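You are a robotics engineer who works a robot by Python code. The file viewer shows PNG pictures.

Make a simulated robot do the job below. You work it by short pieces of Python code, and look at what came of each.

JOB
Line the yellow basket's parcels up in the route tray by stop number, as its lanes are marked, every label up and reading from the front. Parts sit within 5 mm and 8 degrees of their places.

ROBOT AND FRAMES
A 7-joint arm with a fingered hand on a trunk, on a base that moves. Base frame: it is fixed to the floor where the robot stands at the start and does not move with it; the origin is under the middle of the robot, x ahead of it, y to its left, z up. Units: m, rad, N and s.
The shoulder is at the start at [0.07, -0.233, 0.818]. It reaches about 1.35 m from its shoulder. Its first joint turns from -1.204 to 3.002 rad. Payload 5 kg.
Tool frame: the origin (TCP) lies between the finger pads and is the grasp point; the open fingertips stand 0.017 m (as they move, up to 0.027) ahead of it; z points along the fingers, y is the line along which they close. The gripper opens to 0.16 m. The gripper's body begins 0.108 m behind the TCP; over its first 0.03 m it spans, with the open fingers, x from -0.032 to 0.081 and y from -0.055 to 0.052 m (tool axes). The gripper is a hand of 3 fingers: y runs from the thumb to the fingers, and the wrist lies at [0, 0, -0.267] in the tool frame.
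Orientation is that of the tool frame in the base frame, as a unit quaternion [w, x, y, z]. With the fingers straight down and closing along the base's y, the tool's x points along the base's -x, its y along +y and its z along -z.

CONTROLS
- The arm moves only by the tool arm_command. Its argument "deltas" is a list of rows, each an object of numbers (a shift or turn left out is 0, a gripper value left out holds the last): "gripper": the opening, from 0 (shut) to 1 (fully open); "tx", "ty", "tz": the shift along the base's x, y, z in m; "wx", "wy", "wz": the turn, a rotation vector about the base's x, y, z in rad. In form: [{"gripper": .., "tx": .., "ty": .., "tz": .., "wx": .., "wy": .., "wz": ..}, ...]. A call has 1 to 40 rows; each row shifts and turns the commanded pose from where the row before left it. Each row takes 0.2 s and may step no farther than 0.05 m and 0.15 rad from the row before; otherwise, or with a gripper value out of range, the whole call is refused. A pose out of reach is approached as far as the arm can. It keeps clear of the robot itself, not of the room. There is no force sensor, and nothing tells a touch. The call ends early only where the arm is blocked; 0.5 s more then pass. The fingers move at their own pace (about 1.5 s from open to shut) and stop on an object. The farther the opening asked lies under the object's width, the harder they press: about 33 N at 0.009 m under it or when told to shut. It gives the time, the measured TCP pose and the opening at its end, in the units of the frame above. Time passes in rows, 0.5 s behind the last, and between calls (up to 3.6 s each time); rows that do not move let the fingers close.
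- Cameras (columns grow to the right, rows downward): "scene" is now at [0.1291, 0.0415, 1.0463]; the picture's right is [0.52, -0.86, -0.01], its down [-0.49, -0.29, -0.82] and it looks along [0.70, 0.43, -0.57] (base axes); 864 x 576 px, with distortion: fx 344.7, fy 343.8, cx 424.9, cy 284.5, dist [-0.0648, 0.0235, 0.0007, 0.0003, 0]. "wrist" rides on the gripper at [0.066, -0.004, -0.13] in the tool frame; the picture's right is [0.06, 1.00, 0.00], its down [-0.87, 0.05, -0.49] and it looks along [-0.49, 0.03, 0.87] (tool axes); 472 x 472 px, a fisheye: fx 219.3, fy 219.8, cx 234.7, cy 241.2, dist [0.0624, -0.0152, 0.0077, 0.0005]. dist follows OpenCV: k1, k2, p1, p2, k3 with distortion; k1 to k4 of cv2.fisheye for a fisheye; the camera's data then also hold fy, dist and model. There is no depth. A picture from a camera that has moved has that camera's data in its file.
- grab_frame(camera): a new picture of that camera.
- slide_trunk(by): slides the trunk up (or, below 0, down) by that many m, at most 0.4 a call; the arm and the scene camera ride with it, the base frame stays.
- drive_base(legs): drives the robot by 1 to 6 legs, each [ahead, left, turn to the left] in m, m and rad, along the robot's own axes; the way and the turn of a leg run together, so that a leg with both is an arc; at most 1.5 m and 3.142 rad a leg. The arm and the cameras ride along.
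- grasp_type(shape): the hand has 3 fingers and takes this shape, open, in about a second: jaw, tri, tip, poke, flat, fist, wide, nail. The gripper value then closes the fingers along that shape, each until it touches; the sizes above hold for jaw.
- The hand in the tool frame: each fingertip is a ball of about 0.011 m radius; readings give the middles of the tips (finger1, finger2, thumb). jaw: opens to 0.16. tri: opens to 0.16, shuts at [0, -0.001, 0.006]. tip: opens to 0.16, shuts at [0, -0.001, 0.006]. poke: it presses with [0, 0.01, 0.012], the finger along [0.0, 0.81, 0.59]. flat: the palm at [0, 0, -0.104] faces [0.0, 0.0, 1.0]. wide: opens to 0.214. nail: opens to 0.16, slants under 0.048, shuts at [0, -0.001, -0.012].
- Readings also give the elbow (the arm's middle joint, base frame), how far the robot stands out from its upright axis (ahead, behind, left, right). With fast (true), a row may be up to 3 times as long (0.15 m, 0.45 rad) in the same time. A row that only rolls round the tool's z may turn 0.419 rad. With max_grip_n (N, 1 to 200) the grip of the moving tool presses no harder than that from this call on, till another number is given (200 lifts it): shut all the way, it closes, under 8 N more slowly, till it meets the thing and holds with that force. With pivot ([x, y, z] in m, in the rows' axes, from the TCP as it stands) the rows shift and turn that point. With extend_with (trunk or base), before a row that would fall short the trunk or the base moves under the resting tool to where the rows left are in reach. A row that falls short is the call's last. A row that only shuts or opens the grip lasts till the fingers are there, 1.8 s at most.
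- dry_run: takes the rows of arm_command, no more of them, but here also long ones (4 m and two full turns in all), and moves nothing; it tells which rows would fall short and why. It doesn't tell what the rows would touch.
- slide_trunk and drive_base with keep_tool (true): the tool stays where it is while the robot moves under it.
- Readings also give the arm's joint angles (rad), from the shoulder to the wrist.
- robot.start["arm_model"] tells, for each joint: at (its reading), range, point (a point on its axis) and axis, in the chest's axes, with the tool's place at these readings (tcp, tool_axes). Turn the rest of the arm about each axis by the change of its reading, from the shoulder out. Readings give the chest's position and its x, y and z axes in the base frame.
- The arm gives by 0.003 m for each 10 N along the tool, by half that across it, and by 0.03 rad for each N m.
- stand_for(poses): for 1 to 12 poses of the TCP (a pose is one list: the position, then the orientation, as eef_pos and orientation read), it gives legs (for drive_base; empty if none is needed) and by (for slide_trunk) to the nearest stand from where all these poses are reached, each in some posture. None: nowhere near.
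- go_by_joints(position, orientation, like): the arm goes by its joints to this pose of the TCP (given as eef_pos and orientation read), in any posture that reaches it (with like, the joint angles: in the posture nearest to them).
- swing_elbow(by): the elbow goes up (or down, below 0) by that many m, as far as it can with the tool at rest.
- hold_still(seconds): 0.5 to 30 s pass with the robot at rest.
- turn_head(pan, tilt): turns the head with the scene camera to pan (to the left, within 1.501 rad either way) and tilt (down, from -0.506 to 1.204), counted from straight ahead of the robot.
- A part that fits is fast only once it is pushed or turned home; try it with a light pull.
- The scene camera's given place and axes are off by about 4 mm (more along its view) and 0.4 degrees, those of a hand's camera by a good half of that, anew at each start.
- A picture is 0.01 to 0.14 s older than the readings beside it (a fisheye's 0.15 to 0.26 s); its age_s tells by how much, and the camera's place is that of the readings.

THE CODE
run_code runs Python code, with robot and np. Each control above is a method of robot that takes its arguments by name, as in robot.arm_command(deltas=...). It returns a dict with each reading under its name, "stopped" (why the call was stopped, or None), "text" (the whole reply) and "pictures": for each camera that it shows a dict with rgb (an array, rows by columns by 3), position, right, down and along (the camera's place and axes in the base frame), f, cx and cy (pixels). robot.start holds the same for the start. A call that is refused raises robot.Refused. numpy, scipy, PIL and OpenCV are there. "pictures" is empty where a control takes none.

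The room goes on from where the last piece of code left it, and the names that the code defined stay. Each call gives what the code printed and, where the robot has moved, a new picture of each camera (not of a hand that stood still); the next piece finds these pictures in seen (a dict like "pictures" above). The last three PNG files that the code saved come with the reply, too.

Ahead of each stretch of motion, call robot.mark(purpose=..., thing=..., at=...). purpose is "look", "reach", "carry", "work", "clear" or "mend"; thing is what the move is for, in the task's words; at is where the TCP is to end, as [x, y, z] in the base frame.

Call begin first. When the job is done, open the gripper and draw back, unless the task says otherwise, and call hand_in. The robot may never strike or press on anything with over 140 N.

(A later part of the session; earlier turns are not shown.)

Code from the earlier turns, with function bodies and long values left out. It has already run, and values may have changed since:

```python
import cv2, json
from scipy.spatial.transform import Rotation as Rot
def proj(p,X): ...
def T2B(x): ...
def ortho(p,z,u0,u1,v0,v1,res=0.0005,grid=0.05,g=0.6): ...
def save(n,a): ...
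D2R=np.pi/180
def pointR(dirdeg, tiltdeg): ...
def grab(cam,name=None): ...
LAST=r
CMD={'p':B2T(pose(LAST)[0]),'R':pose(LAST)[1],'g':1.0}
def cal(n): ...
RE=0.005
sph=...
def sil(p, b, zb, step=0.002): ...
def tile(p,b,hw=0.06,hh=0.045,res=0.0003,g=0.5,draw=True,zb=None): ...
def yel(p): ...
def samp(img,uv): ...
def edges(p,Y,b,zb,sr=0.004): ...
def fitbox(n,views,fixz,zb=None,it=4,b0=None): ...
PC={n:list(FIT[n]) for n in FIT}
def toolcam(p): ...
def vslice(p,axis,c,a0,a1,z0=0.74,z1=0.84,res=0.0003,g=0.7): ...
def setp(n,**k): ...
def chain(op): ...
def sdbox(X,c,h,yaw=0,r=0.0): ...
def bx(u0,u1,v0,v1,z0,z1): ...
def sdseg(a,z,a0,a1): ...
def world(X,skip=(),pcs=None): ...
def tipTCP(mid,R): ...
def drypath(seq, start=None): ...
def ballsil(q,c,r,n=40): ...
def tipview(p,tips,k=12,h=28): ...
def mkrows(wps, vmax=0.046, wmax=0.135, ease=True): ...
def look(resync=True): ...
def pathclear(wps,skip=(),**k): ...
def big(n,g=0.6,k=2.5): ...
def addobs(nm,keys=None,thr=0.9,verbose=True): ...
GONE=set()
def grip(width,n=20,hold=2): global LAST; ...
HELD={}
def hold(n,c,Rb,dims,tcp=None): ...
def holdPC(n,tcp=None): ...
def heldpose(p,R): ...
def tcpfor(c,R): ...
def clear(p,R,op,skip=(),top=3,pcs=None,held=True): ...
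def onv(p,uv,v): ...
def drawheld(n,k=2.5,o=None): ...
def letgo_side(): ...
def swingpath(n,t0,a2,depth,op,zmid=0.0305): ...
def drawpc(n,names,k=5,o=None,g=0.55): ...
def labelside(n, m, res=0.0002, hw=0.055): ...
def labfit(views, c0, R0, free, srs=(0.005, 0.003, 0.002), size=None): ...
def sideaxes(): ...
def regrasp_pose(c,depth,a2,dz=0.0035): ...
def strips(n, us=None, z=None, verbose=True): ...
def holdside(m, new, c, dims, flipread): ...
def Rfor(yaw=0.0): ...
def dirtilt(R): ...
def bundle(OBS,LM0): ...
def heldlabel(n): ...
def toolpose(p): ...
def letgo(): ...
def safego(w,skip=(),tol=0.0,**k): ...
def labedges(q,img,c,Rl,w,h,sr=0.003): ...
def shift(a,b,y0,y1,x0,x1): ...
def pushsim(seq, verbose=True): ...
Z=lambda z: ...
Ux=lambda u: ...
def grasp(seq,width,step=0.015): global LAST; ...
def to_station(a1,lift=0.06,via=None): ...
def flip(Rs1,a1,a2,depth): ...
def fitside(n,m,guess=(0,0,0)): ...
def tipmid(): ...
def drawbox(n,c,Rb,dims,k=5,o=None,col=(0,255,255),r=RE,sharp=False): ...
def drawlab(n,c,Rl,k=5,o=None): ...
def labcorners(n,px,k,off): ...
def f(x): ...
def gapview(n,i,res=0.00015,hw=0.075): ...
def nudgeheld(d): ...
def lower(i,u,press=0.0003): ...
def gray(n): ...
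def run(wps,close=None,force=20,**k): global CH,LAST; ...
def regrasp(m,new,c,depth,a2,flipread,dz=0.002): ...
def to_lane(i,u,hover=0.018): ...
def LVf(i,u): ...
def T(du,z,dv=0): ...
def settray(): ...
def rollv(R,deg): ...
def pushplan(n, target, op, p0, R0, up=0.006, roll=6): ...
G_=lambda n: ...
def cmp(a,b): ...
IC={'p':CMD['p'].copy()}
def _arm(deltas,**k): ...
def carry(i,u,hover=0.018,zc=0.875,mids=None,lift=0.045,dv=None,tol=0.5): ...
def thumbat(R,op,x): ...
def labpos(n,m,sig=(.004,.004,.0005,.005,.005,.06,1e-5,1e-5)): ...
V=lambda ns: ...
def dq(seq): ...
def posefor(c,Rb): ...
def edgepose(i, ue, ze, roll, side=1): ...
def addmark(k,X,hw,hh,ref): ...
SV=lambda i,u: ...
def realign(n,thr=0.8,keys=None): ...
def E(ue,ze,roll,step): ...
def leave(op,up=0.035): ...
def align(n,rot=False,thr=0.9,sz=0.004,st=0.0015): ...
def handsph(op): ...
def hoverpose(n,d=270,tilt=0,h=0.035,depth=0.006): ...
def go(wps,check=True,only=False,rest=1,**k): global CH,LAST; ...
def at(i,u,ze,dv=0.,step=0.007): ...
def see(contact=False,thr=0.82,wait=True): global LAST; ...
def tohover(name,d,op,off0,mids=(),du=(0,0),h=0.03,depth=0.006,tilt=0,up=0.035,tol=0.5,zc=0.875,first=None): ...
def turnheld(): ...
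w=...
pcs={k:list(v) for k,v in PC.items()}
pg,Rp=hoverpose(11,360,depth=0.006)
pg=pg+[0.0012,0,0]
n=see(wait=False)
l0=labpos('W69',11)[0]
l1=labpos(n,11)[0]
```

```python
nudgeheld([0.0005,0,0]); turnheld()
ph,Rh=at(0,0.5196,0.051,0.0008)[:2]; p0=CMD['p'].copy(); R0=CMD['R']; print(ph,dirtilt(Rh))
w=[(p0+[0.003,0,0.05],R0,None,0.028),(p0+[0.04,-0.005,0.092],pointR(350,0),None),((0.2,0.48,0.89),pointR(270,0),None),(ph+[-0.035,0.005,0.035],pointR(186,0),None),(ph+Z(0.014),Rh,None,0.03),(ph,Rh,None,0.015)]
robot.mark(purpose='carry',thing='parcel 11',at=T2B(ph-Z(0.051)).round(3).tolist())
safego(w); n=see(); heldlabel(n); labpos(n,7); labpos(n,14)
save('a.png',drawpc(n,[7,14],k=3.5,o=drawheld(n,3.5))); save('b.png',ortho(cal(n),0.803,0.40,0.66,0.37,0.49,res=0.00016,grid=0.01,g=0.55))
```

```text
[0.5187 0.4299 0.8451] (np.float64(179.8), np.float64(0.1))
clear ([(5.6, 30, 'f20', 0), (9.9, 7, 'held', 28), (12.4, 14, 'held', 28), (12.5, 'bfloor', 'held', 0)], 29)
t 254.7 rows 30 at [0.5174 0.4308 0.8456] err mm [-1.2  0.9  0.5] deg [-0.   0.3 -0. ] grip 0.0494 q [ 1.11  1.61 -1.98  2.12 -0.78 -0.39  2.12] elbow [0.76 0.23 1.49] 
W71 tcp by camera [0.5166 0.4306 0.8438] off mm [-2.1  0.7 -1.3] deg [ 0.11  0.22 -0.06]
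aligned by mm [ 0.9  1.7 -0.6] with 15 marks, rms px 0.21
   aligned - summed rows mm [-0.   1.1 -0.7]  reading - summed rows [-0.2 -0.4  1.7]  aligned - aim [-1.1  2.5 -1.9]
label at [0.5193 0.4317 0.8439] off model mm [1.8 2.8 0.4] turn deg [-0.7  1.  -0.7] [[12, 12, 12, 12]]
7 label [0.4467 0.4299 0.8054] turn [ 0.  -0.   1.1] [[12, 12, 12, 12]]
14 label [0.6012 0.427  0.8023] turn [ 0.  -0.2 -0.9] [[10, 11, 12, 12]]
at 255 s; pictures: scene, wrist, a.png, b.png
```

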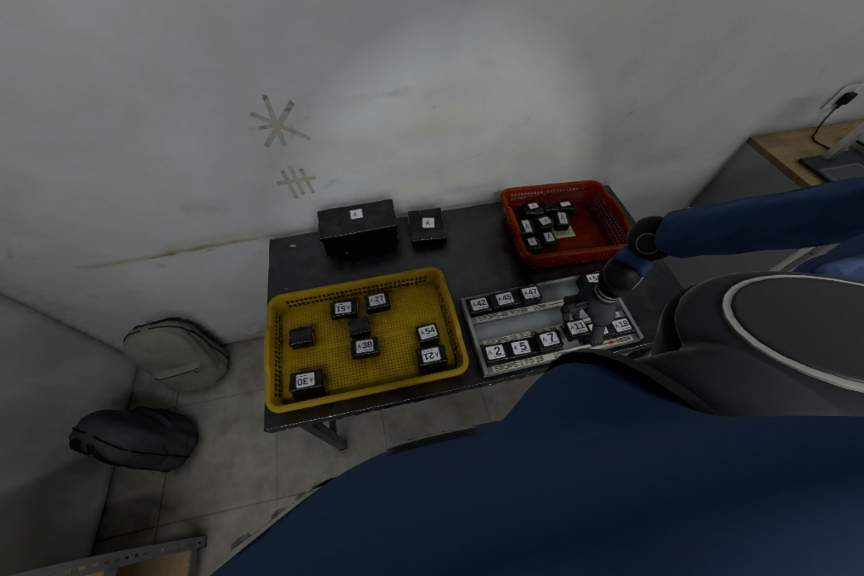

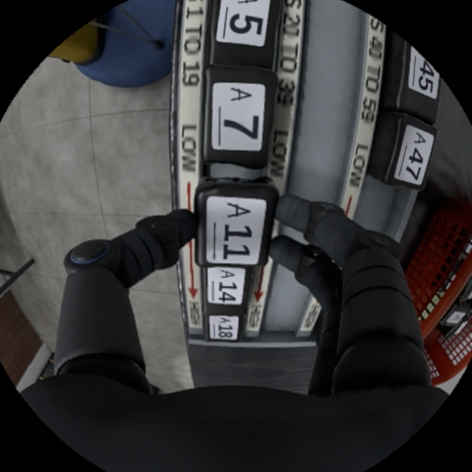

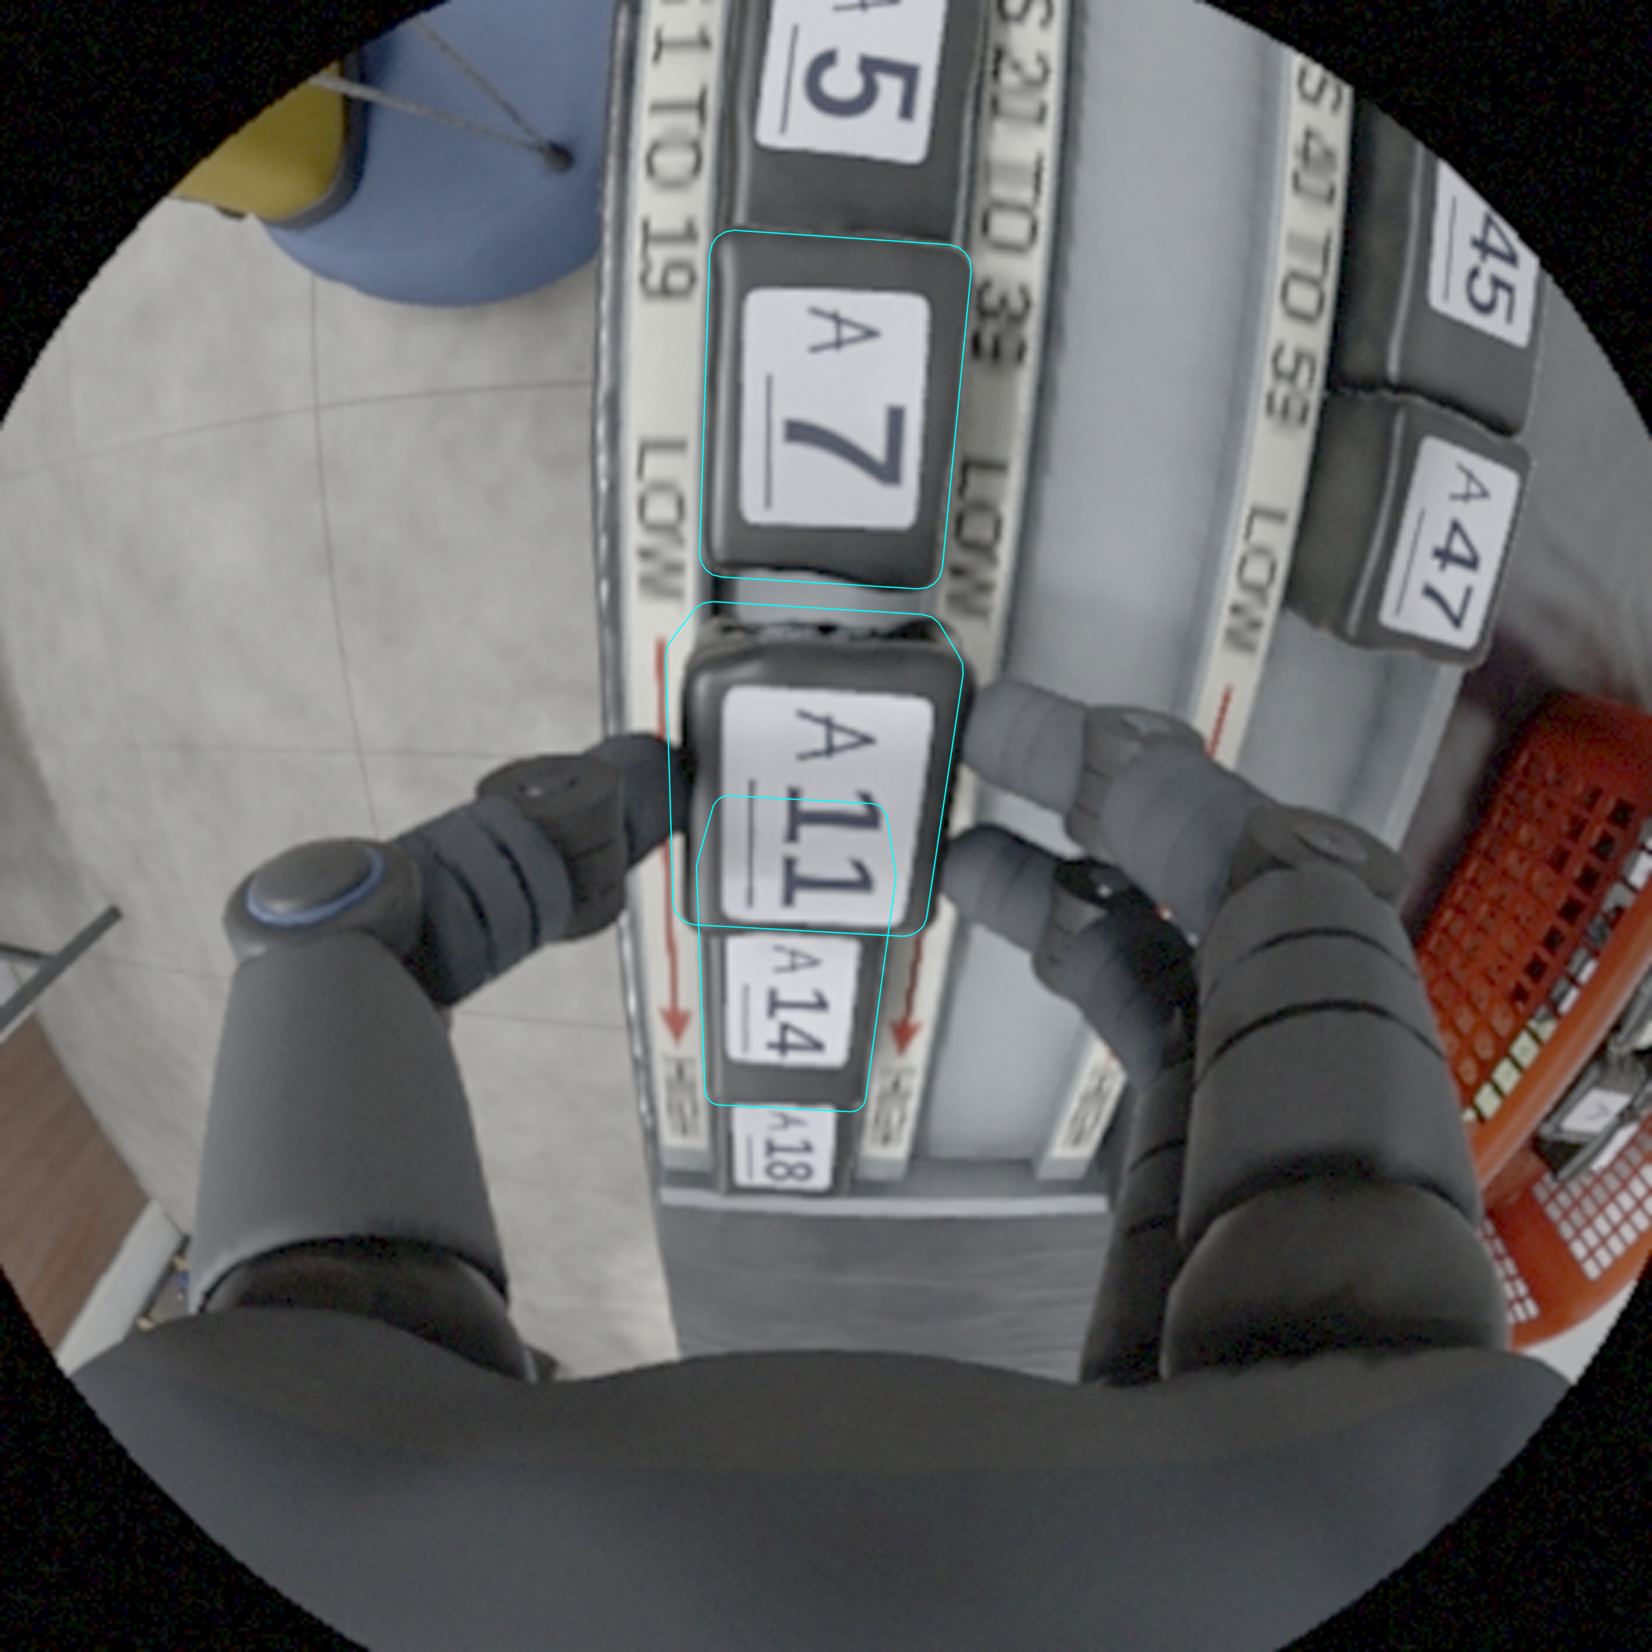

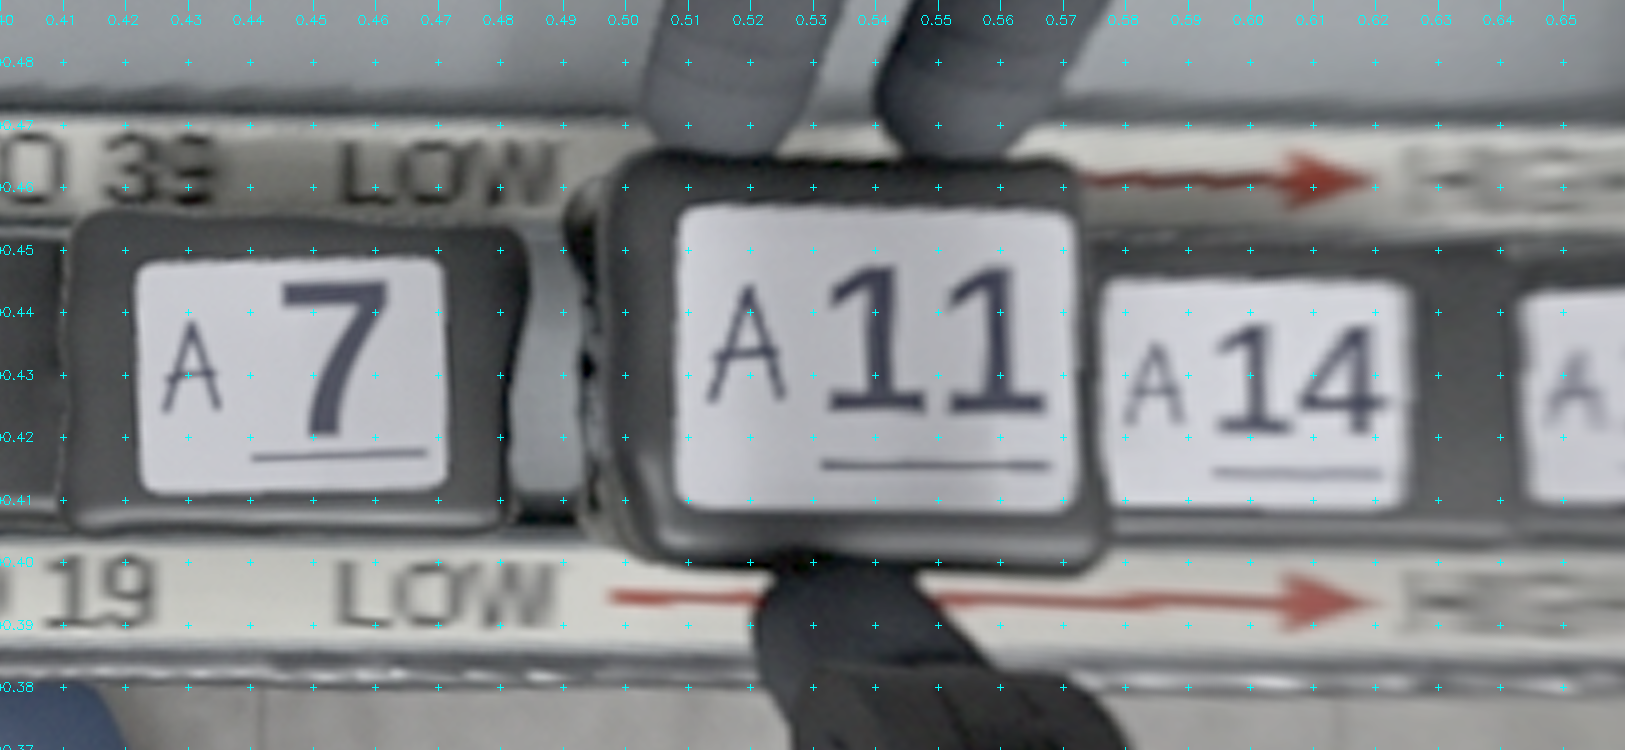

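```python
def drawheld(n,k=2.5,o=None):
    c,Rb=heldpose(*toolpose(n)); o=big(n,0.5,k) if o is None else o; q=cal(n)
    P=c+((np.array([[a,b,e] for a in(-1,1) for b in(-1,1) for e in(-1,1)])*(HELD['dims']/2-RE))[:,None]+RE*sph[None]).reshape(-1,3)@Rb.T
    h=cv2.convexHull((((proj(q,T2B(P))+0.5)*k-0.5)*16).astype(np.int32)); cv2.polylines(o,[h],True,(0,255,255),1,cv2.LINE_AA,4); return o
def heldlabel(n):
    c,Rb=heldpose(*toolpose(n)); c0=c+Rb[:,2]*HELD['dims'][2]/2
    c1,Rl,w,h,nn=labfit([n],c0,Rb,[.004,.004,.004,.02,.02,.05,1e-5,1e-5],srs=(0.004,0.002,0.0015))
    print('label at',c1.round(4),'off model mm',((c1-c0)*1000).round(1),'turn deg',(Rot.from_matrix(Rl).as_rotvec()/D2R).round(1),nn); return c1,Rl
setp(14,u=0.6015); setp(7,u=0.4472)
w=[at(0,0.5194,0.046,0.0003,0.006),at(0,0.5194,0.018,0.0003,0.010),at(0,0.5194,0.0003,0.0003,0.007)]
print(pathclear(w,ease=False)); run(w); n=see(contact=True); heldlabel(n); labpos(n,7); labpos(n,14)
save('b.png',ortho(cal(n),0.798,0.40,0.66,0.37,0.49,res=0.00016,grid=0.01,g=0.55))
```

```text
([(0.3, 'trayfloor', 'held', 6), (1.9, 'div1', 'held', 5), (2.7, 'div2', 'held', 5), (3.9, 14, 'held', 1)], 7)
t 256.9 rows 7 at [0.5186 0.4289 0.7954] grip 0.0493 tips [[14.4, 34.7, 6.6], [-15.2, 35.9, 5.8], [-0.2, -34.5, 5.0]] q [ 1.05  1.53 -2.01  2.04 -0.68 -0.41  2.1 ] 
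W72 tcp by camera [0.5171 0.4281 0.7961] off mm [-1.4 -1.3  1.7] deg [-0.11 -0.13 -0.02]
aligned by mm [ 0.3  1.4 -1.4] with 10 marks, rms px 0.27
   aligned - summed rows mm [-1.1  1.2 -0.4]  reading - summed rows [0.1 0.1 0.8]  aligned - aim [-1.1  0.1  0.3]
label at [0.5193 0.4288 0.7952] off model mm [0.9 1.  0.8] turn deg [-0.9  0.4 -0.7] [[12, 12, 12, 12]]
7 label [0.4468 0.4299 0.8047] turn [ 0.  -0.   1.2] [[12, 12, 12, 12]]
14 label [0.6011 0.4268 0.8019] turn [ 0.   0.1 -0.7] [[11, 12, 12, 12]]
at 257 s; pictures: scene, wrist, b.png
```

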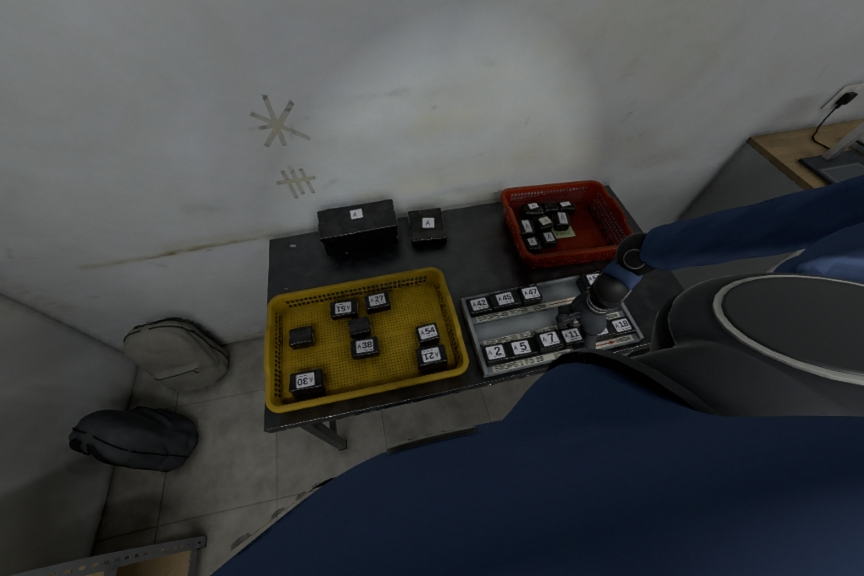

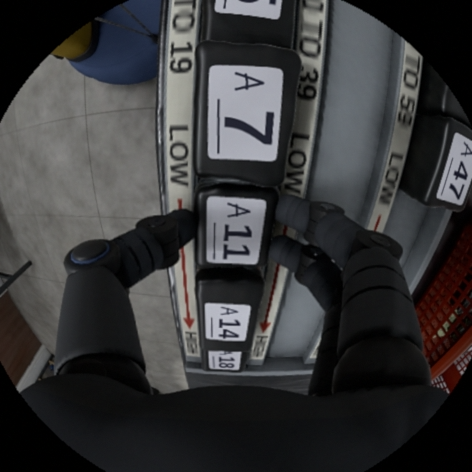

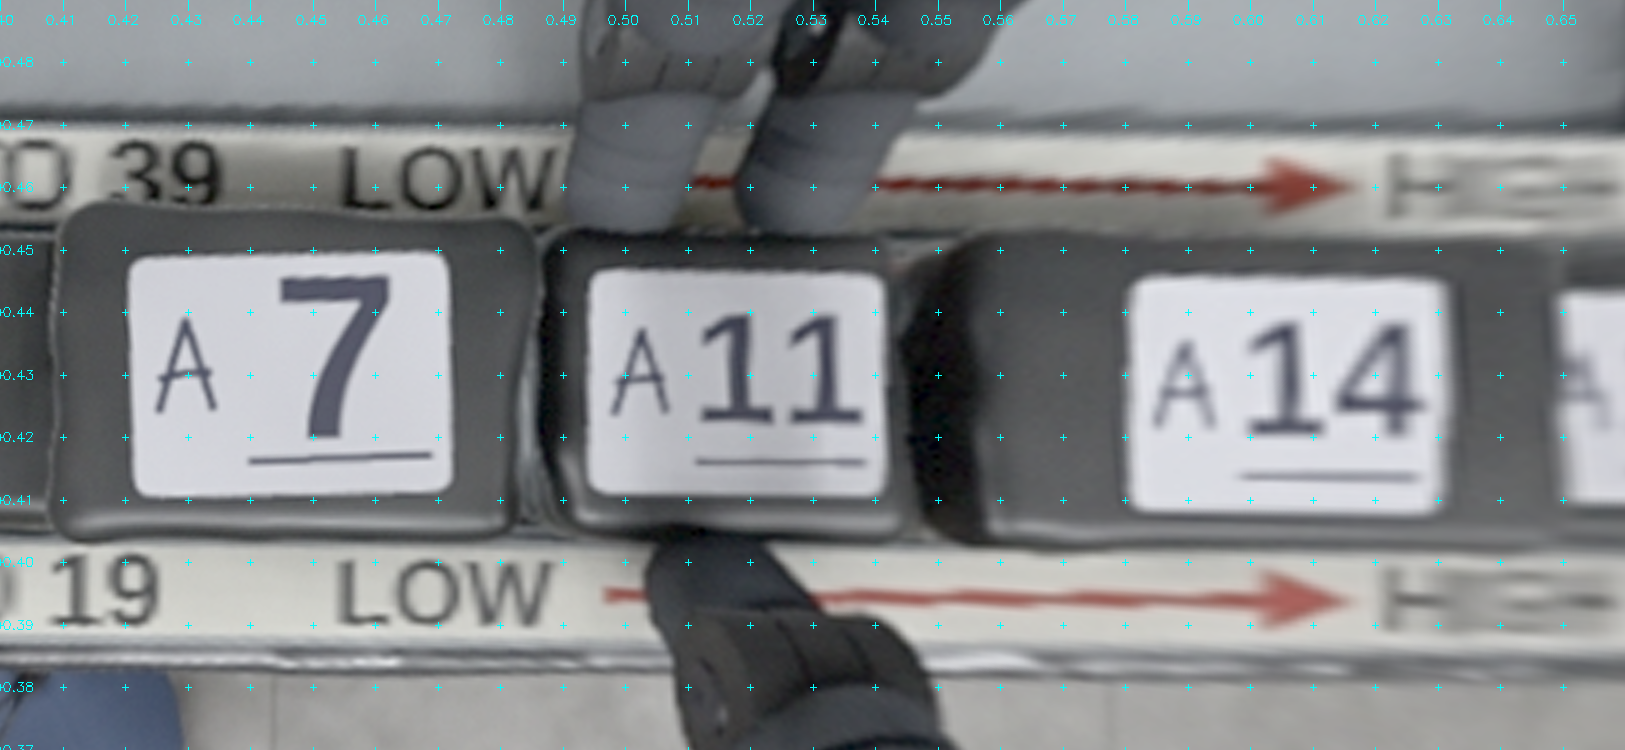

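```python
leave(0.060); setp(11,u=0.5184,v=0.4284,yaw=-0.4)
n=tohover('U2',270,0.0765,np.array([0.0,0.0,0.0]),du=(0,0.0035),h=0.042,depth=0.0095,tilt=15,zc=0.878,up=0.04)
save('a.png',drawpc(n,[51,38,27,'U1','U2'],k=3.5)); save('c.png',ortho(cal(n),0.7835,-0.16,-0.01,0.55,0.67,res=0.00015,grid=0.01,g=0.5))
b,sd,k=fitbox('U2',V([n,'W69','W70','W61']),False); print(np.round(PC['U2'],4),b.round(4),k)
```

```text
t 258.6 grip 0.0587 tips [[0.0154, 0.0401, 0.0067], [-0.0152, 0.0402, 0.0059], [0.0, -0.041, 0.005]] 
clear ([(5.1, 11, 'f10', 0), (14.0, 7, 'f10', 0), (14.5, 'div1', 'th0', 0), (14.7, 'div2', 'f20', 0)], 20)
t 263.2 rows 21 at [-0.0842  0.613   0.8232] err mm [-1.6 -0.3  2.3] deg [ 0.1 -0.2 -0.2] grip 0.0753 q [ 1.31  0.39 -1.94  1.61 -1.16 -0.01  1.4 ] elbow [0.29 0.65 1.37] 
W73 tcp by camera [-0.0854  0.6127  0.8229] off mm [-2.9  0.6  1.3] deg [ 0.08 -0.17  0.2 ]
aligned by mm [ 0.7 -0.3 -0.8] with 5 marks, rms px 0.21
   aligned - summed rows mm [-2.2  0.2  0.5]  reading - summed rows [0.6 1.5 0.4]  aligned - aim [-2.2  0.2  0.5]
[-0.0815  0.6072  1.5     0.0625  0.0533  0.7835] [-0.0814  0.6074  2.2091  0.0646  0.0551  0.781 ] 193
at 264 s; pictures: scene, wrist, a.png, c.png
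```

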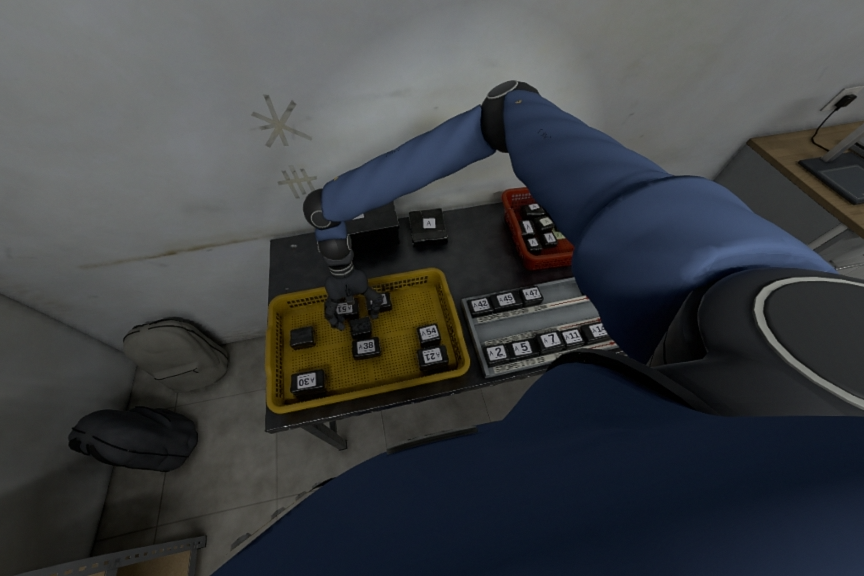

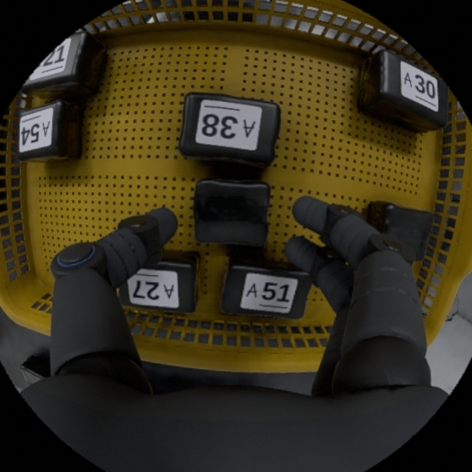

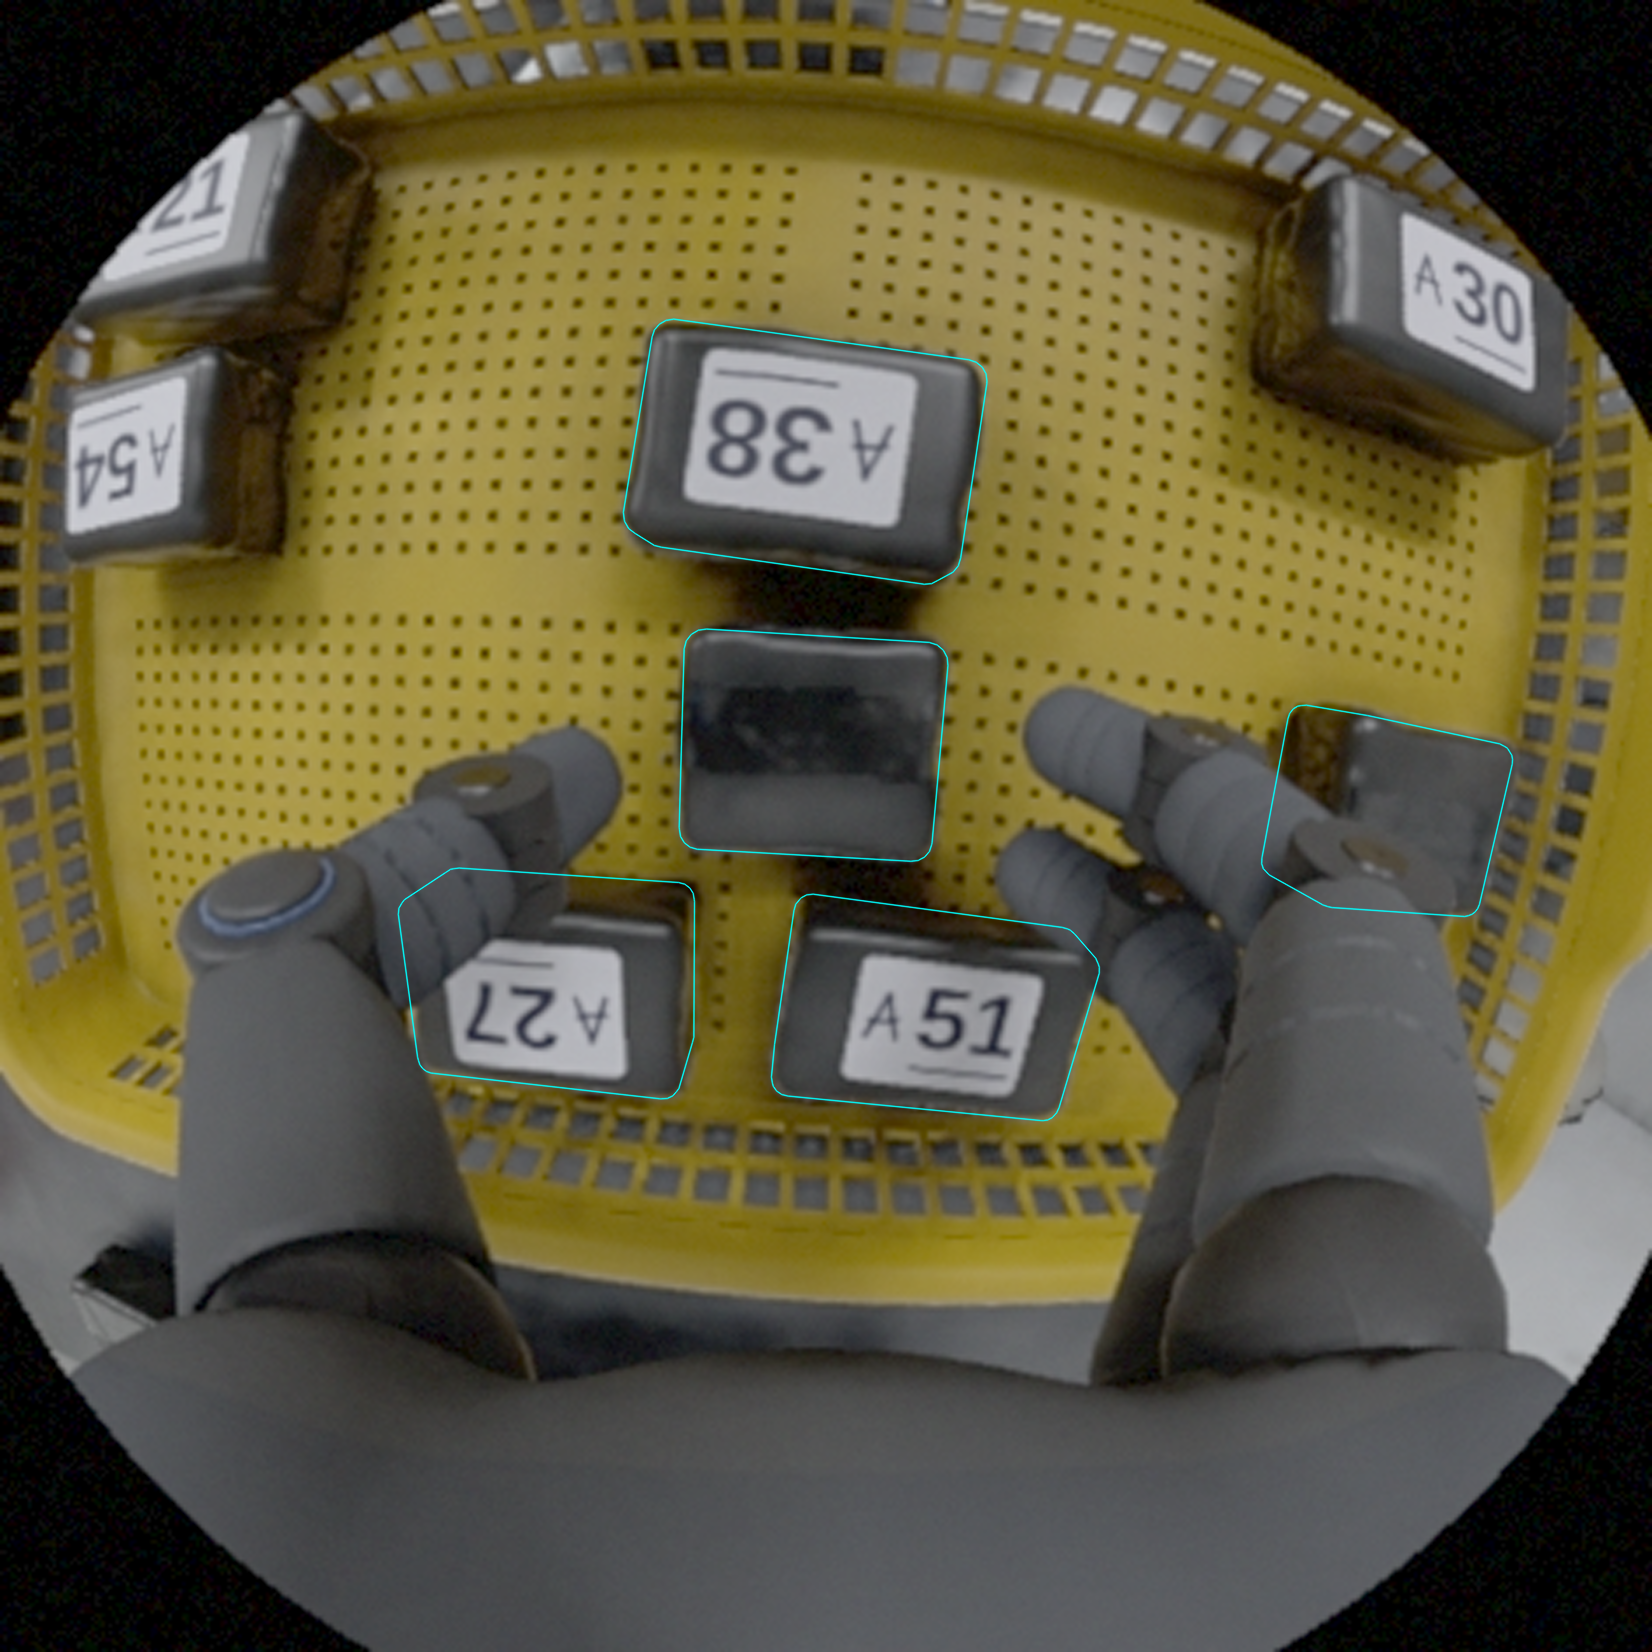

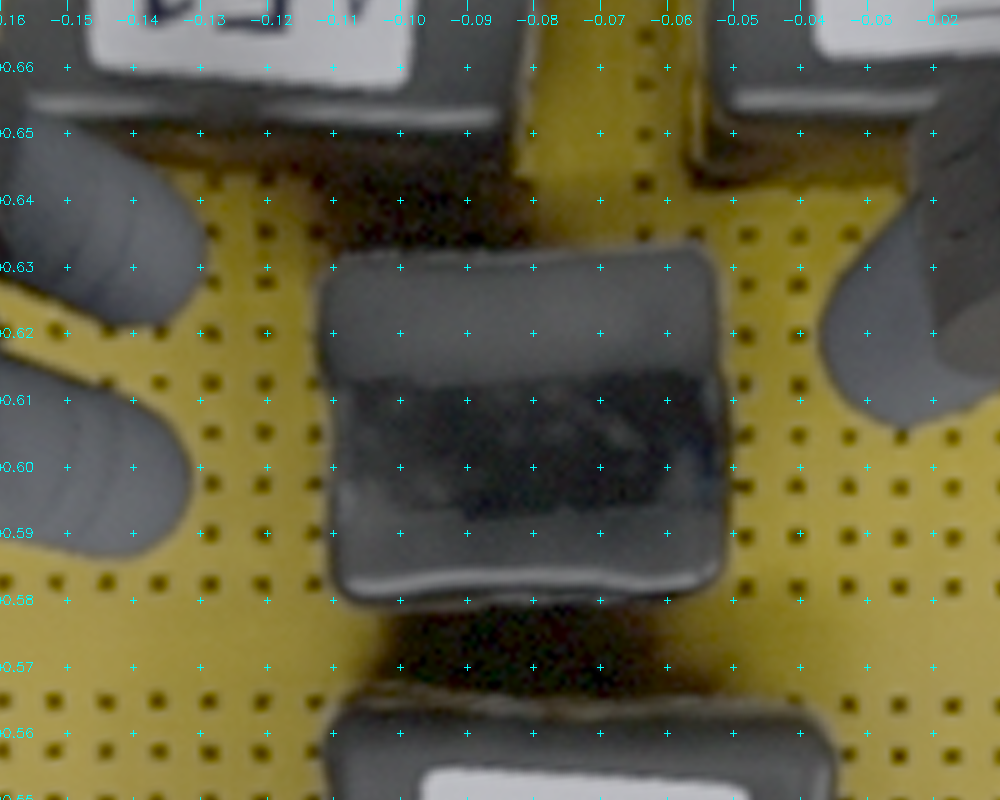

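```python
setp('U2',u=-0.0814,v=0.607,L=0.062,yaw=1.9,top=0.783)
pg,Rp=hoverpose('U2',270,15,depth=0.0095); pg=pg+[0,0.0035,0]; print(clear(pg,Rp,0.072,top=4))
robot.mark(purpose='reach',thing='label-down parcel',at=T2B(pg).round(3).tolist())
r=run([(pg+Z(0.02),Rp,0.0715,0.022),(pg,Rp,None,0.01)],close=0.051)
n=see(wait=False); holdPC('U2'); save('a.png',drawheld(n,3.5))
```

```text
[(4.7, 'U2', 'f20'), (5.4, 'bfloor', 'f20'), (8.4, 'table', 'f20'), (17.1, 51, 'f20')]
t 266.4 rows 7 at [-0.0814  0.6123  0.78  ] grip 0.0569 tips [[15.2, 39.7, 5.5], [-14.7, 39.3, 5.2], [0.0, -38.9, 4.4]] q [ 1.26  0.37 -1.96  1.54 -1.13 -0.03  1.34] 
W74 tcp by camera [-0.0824  0.6128  0.7789] off mm [ 0.1  0.9 -0.2] deg [ 0.1  -0.24 -0.1 ]
aligned by mm [-0.3 -1.   0.4] with 2 marks, rms px 0.13
   aligned - summed rows mm [-2.5  0.1  0.7]  reading - summed rows [-1.2  0.5  1.4]  aligned - aim [-0.2 -0.2  0.2]
held U2 centre in tool mm [ 1.8 -1.1 12.2] dims [0.062  0.0533 0.03  ]
at 266 s; pictures: scene, wrist, a.png
```

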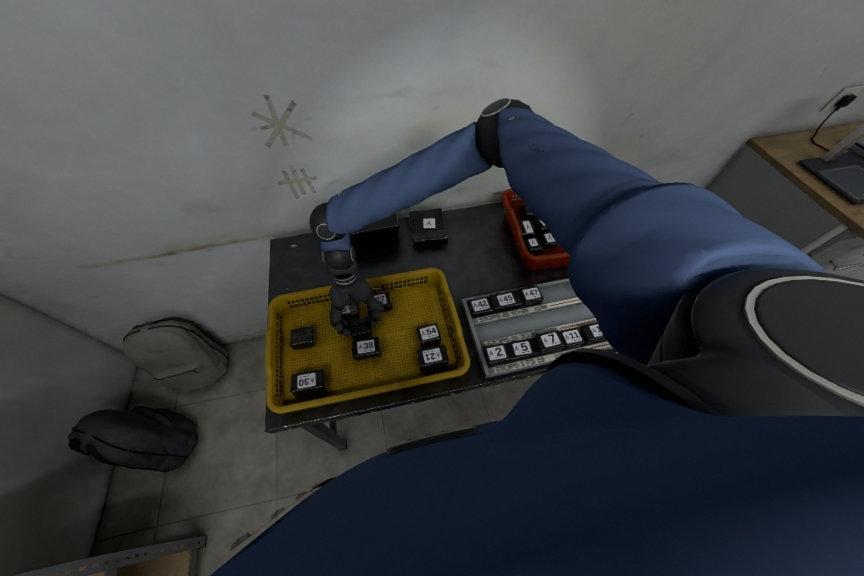

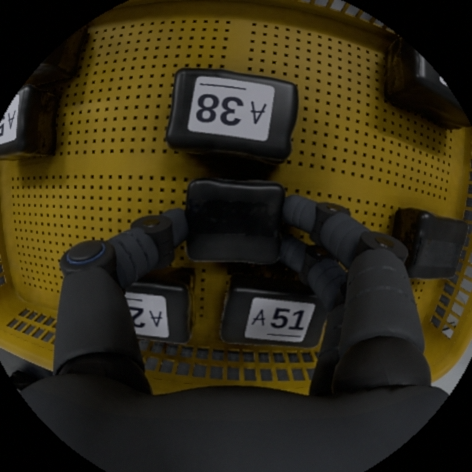

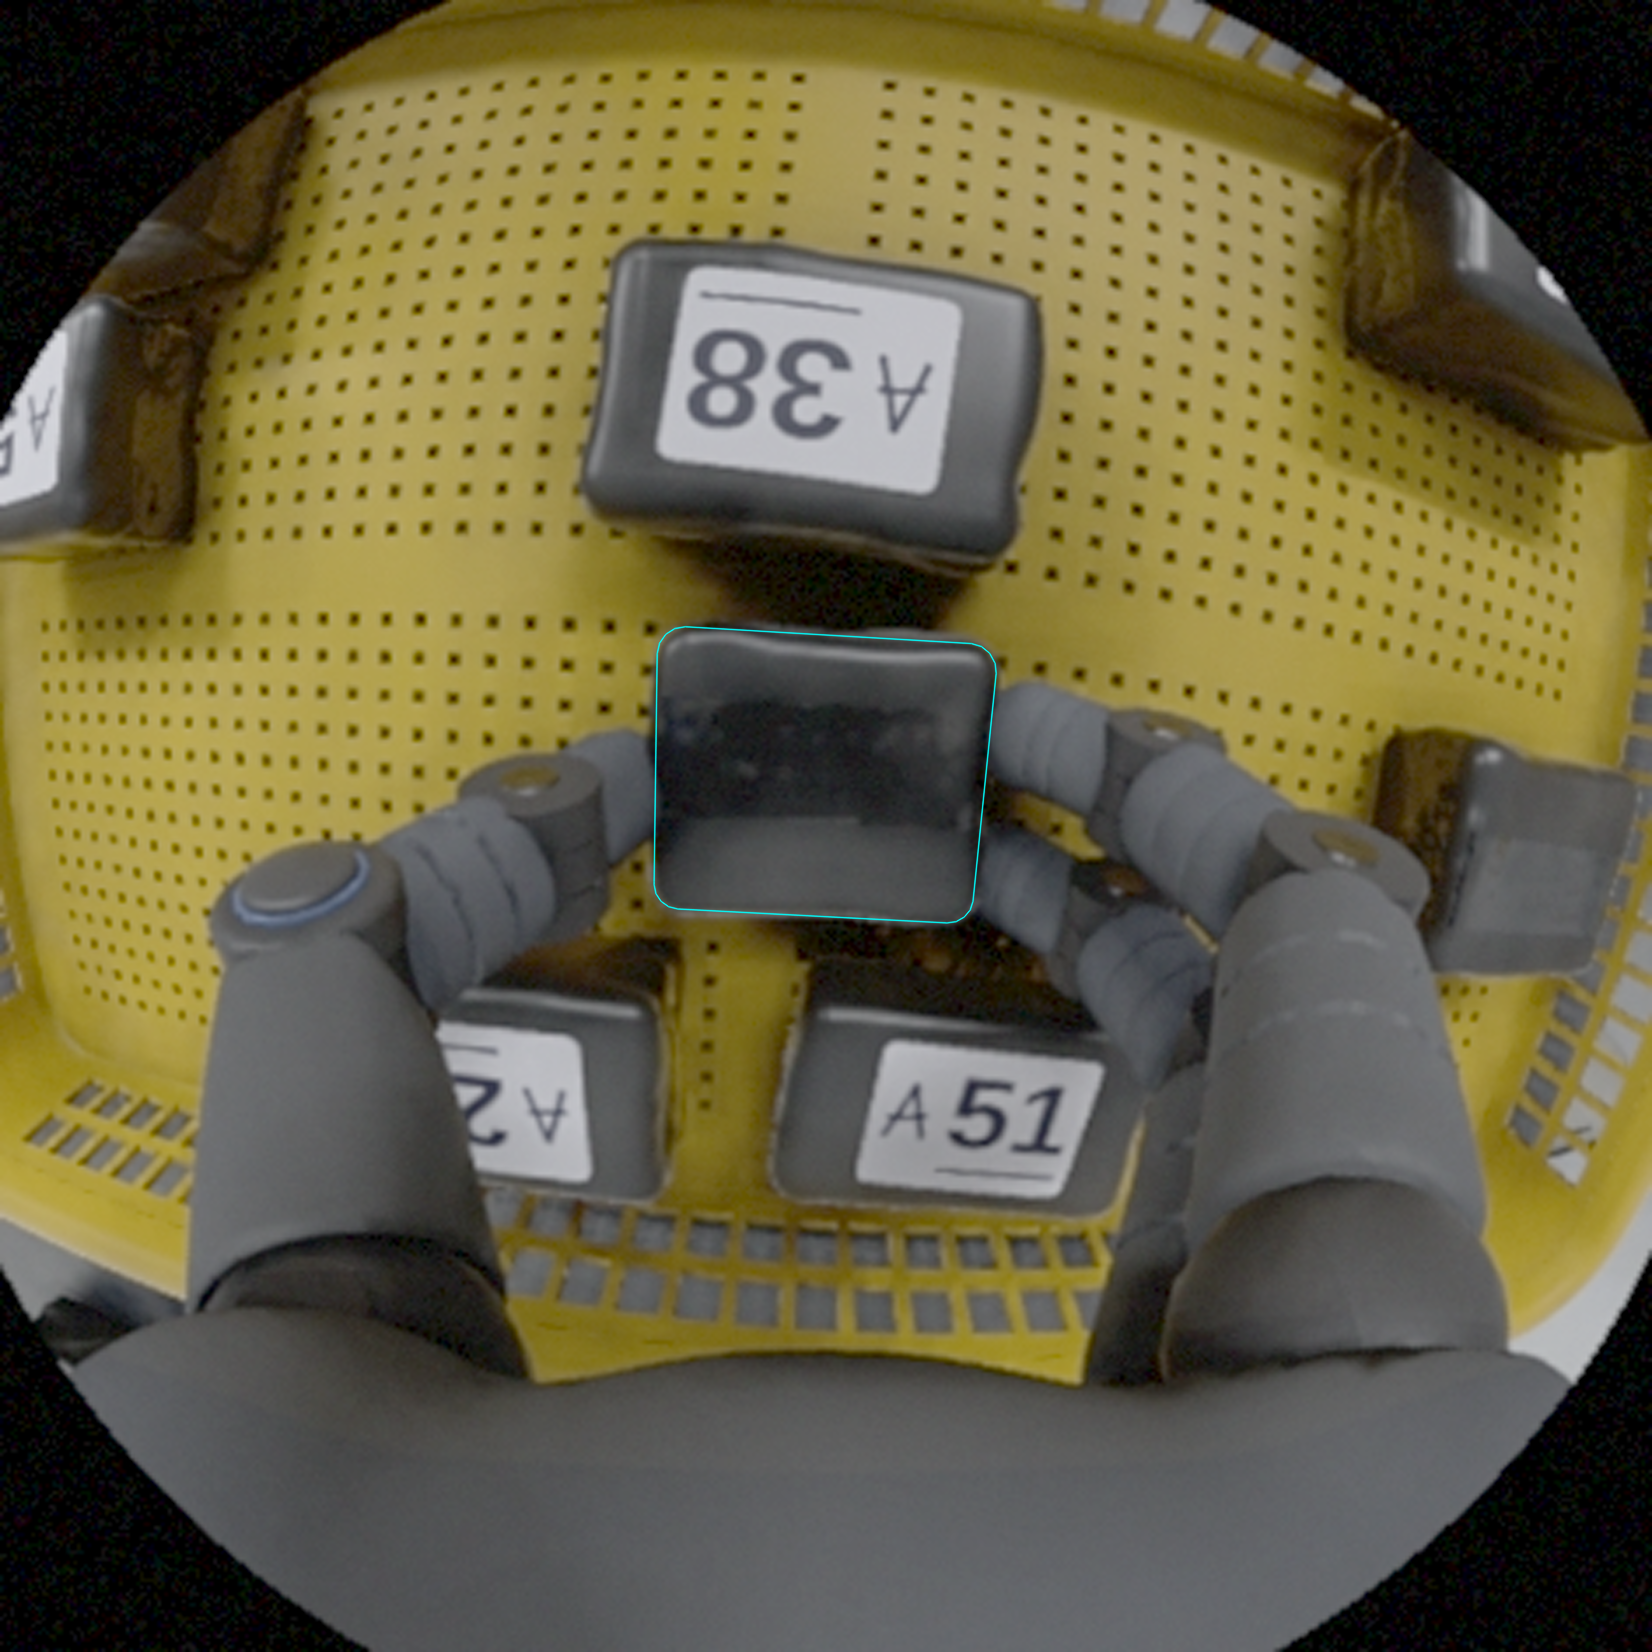

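```python
Rs1,n=to_station(15); print('summed rows',(toolpose(n)[0]-IC['p']).round(4))
save('a.png',drawheld(n,2.5))
```

```text
fingers at rest: [(4.5, 'table', 'f10'), (85.5, 'endR', 'f20')]
clear ([(13.9, 'table', 'held', 26), (15.0, 'bfloor', 'held', 0), (15.0, 38, 'held', 0), (16.7, 27, 'held', 0)], 27)
t 275.3 rows 28 at [0.8672 0.404  0.7948] err mm [ 2.9 -0.2 -0.7] deg [ 0.4  0.4 -0. ] grip 0.0564 q [-0.34  0.89 -0.2   0.3   0.72  1.78 -0.17] elbow [0.65 0.12 1.17] 
W75 tcp by camera [0.868  0.4021 0.7939] off mm [ 3.8 -2.2 -1.6] deg [0.39 0.36 0.  ]
summed rows [ 0.0013 -0.0021 -0.0009]
at 275 s; pictures: scene, wrist, a.png
```

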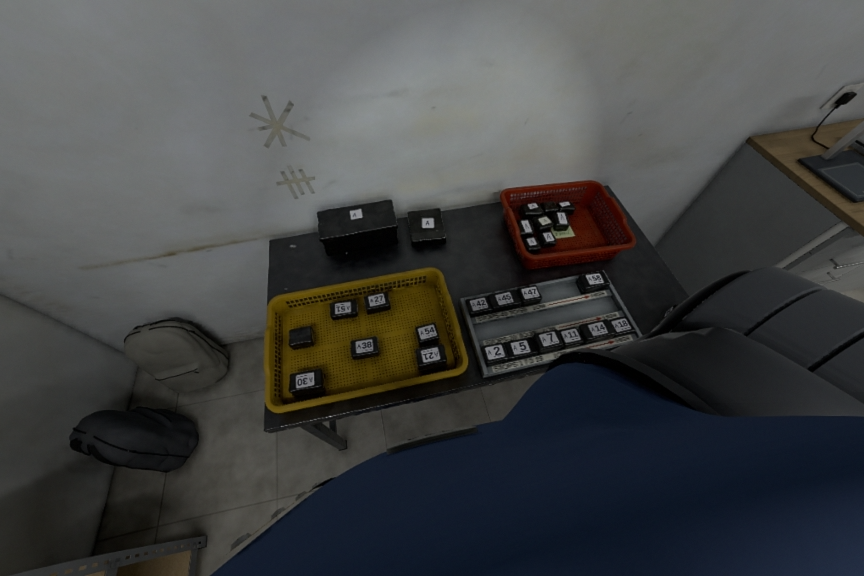

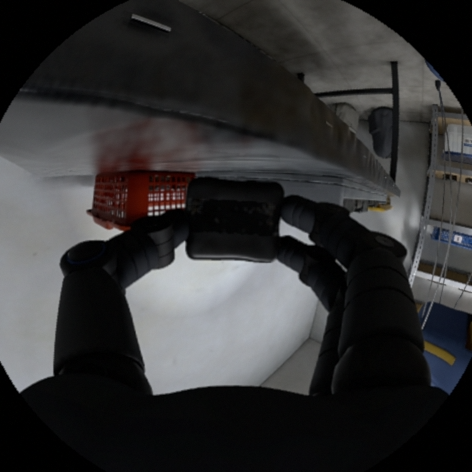

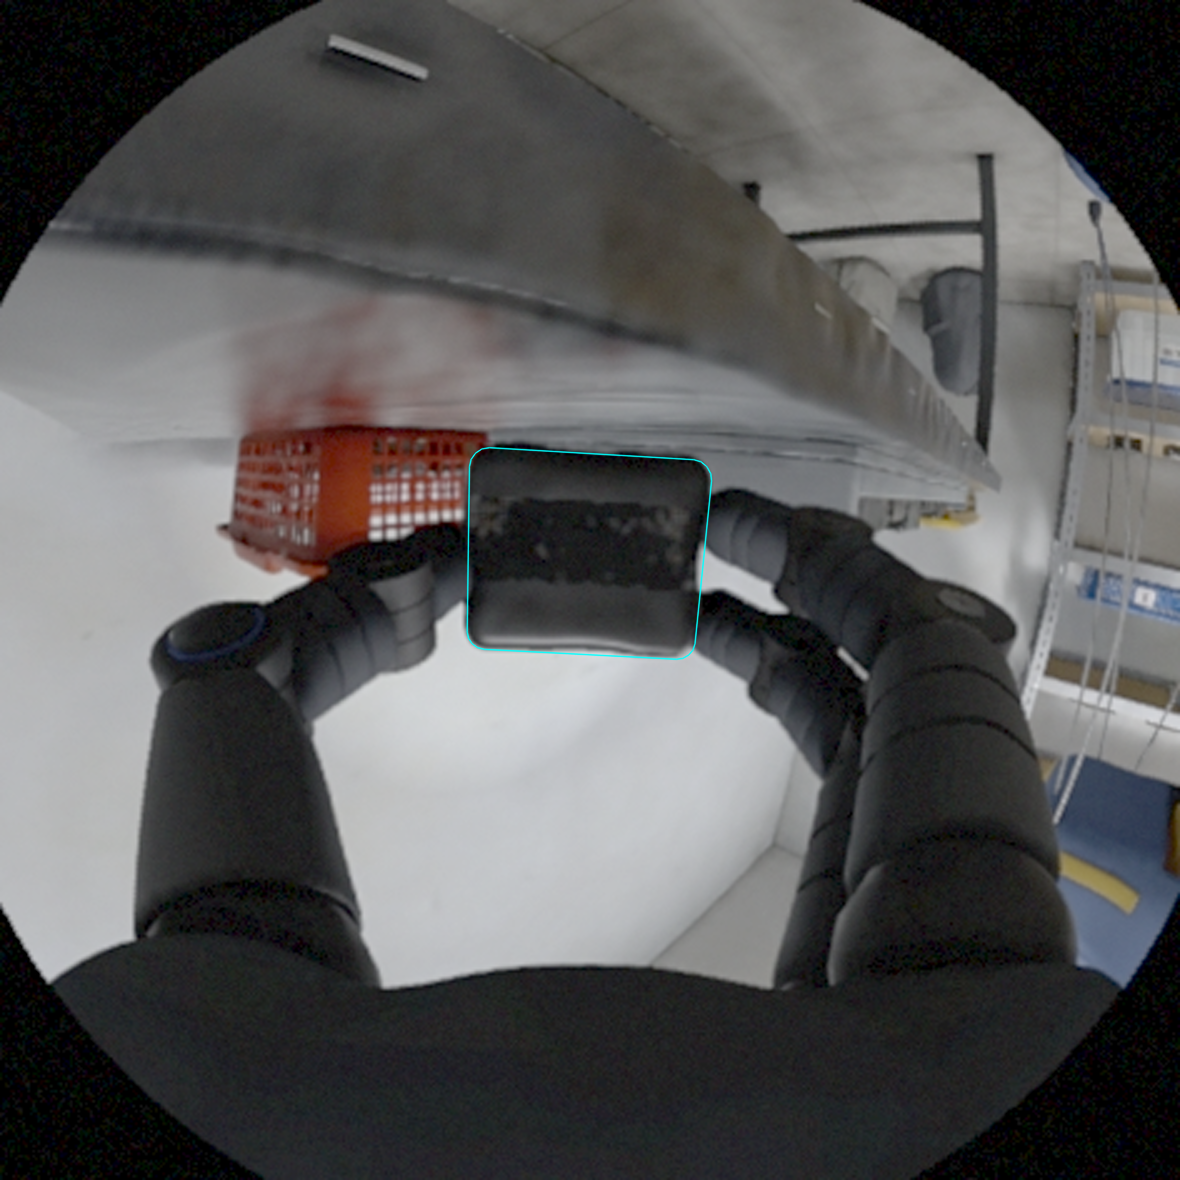

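```python
n=flip(Rs1,15,69,0.009); c,Rl=fitside(n,'U2')
save('a.png',big(n,0.55,2.5)); save('b.png',labelside(n,'U2'))
```

```text
t 276.3 rows 3 at [0.8689 0.4036 0.7823] err mm [0.9 1.5 1.3] deg [-0.2 -0.4  0. ] grip 0.0564 q [-0.33  0.9  -0.25  0.29  0.61  1.75 -0.29] elbow [0.65 0.13 1.17] 
W76 tcp by camera [0.8676 0.4028 0.7824] off mm [-0.4  0.7  1.4] deg [-0.1  -0.24  0.08]
t 278.3 grip 0.0825 tips [[0.0154, 0.0522, 0.0064], [-0.0151, 0.0517, 0.0066], [0.0003, -0.0541, 0.0057]] 
clear ([(3.4, 'table', 'f20', 19), (3.9, 58, 'wrist', 19), (5.7, 'endR', 'palm', 19), (6.5, 'red', 'wrist', 19)], 20)
t 285.3 rows 21 at [0.852  0.4189 0.7815] err mm [-3.4  1.4  0.9] deg [-0.2  0.  -0.2] grip 0.0827 q [ 1.02  0.92 -2.39  1.   -1.46 -0.08 -0.27] elbow [0.58 0.49 1.31] 
W77 tcp by camera [0.8509 0.4177 0.7824] off mm [-4.5  0.1  1.8] deg [-0.23  0.04 -0.21]
label off (side, up, nearer) mm [-1.2 -1.6 -0.7] centre [0.8511 0.4225 0.775 ] turn [ 0.  -0.1  2.5] [[12, 12, 12, 12]]
at 285 s; pictures: scene, wrist, a.png, b.png
```

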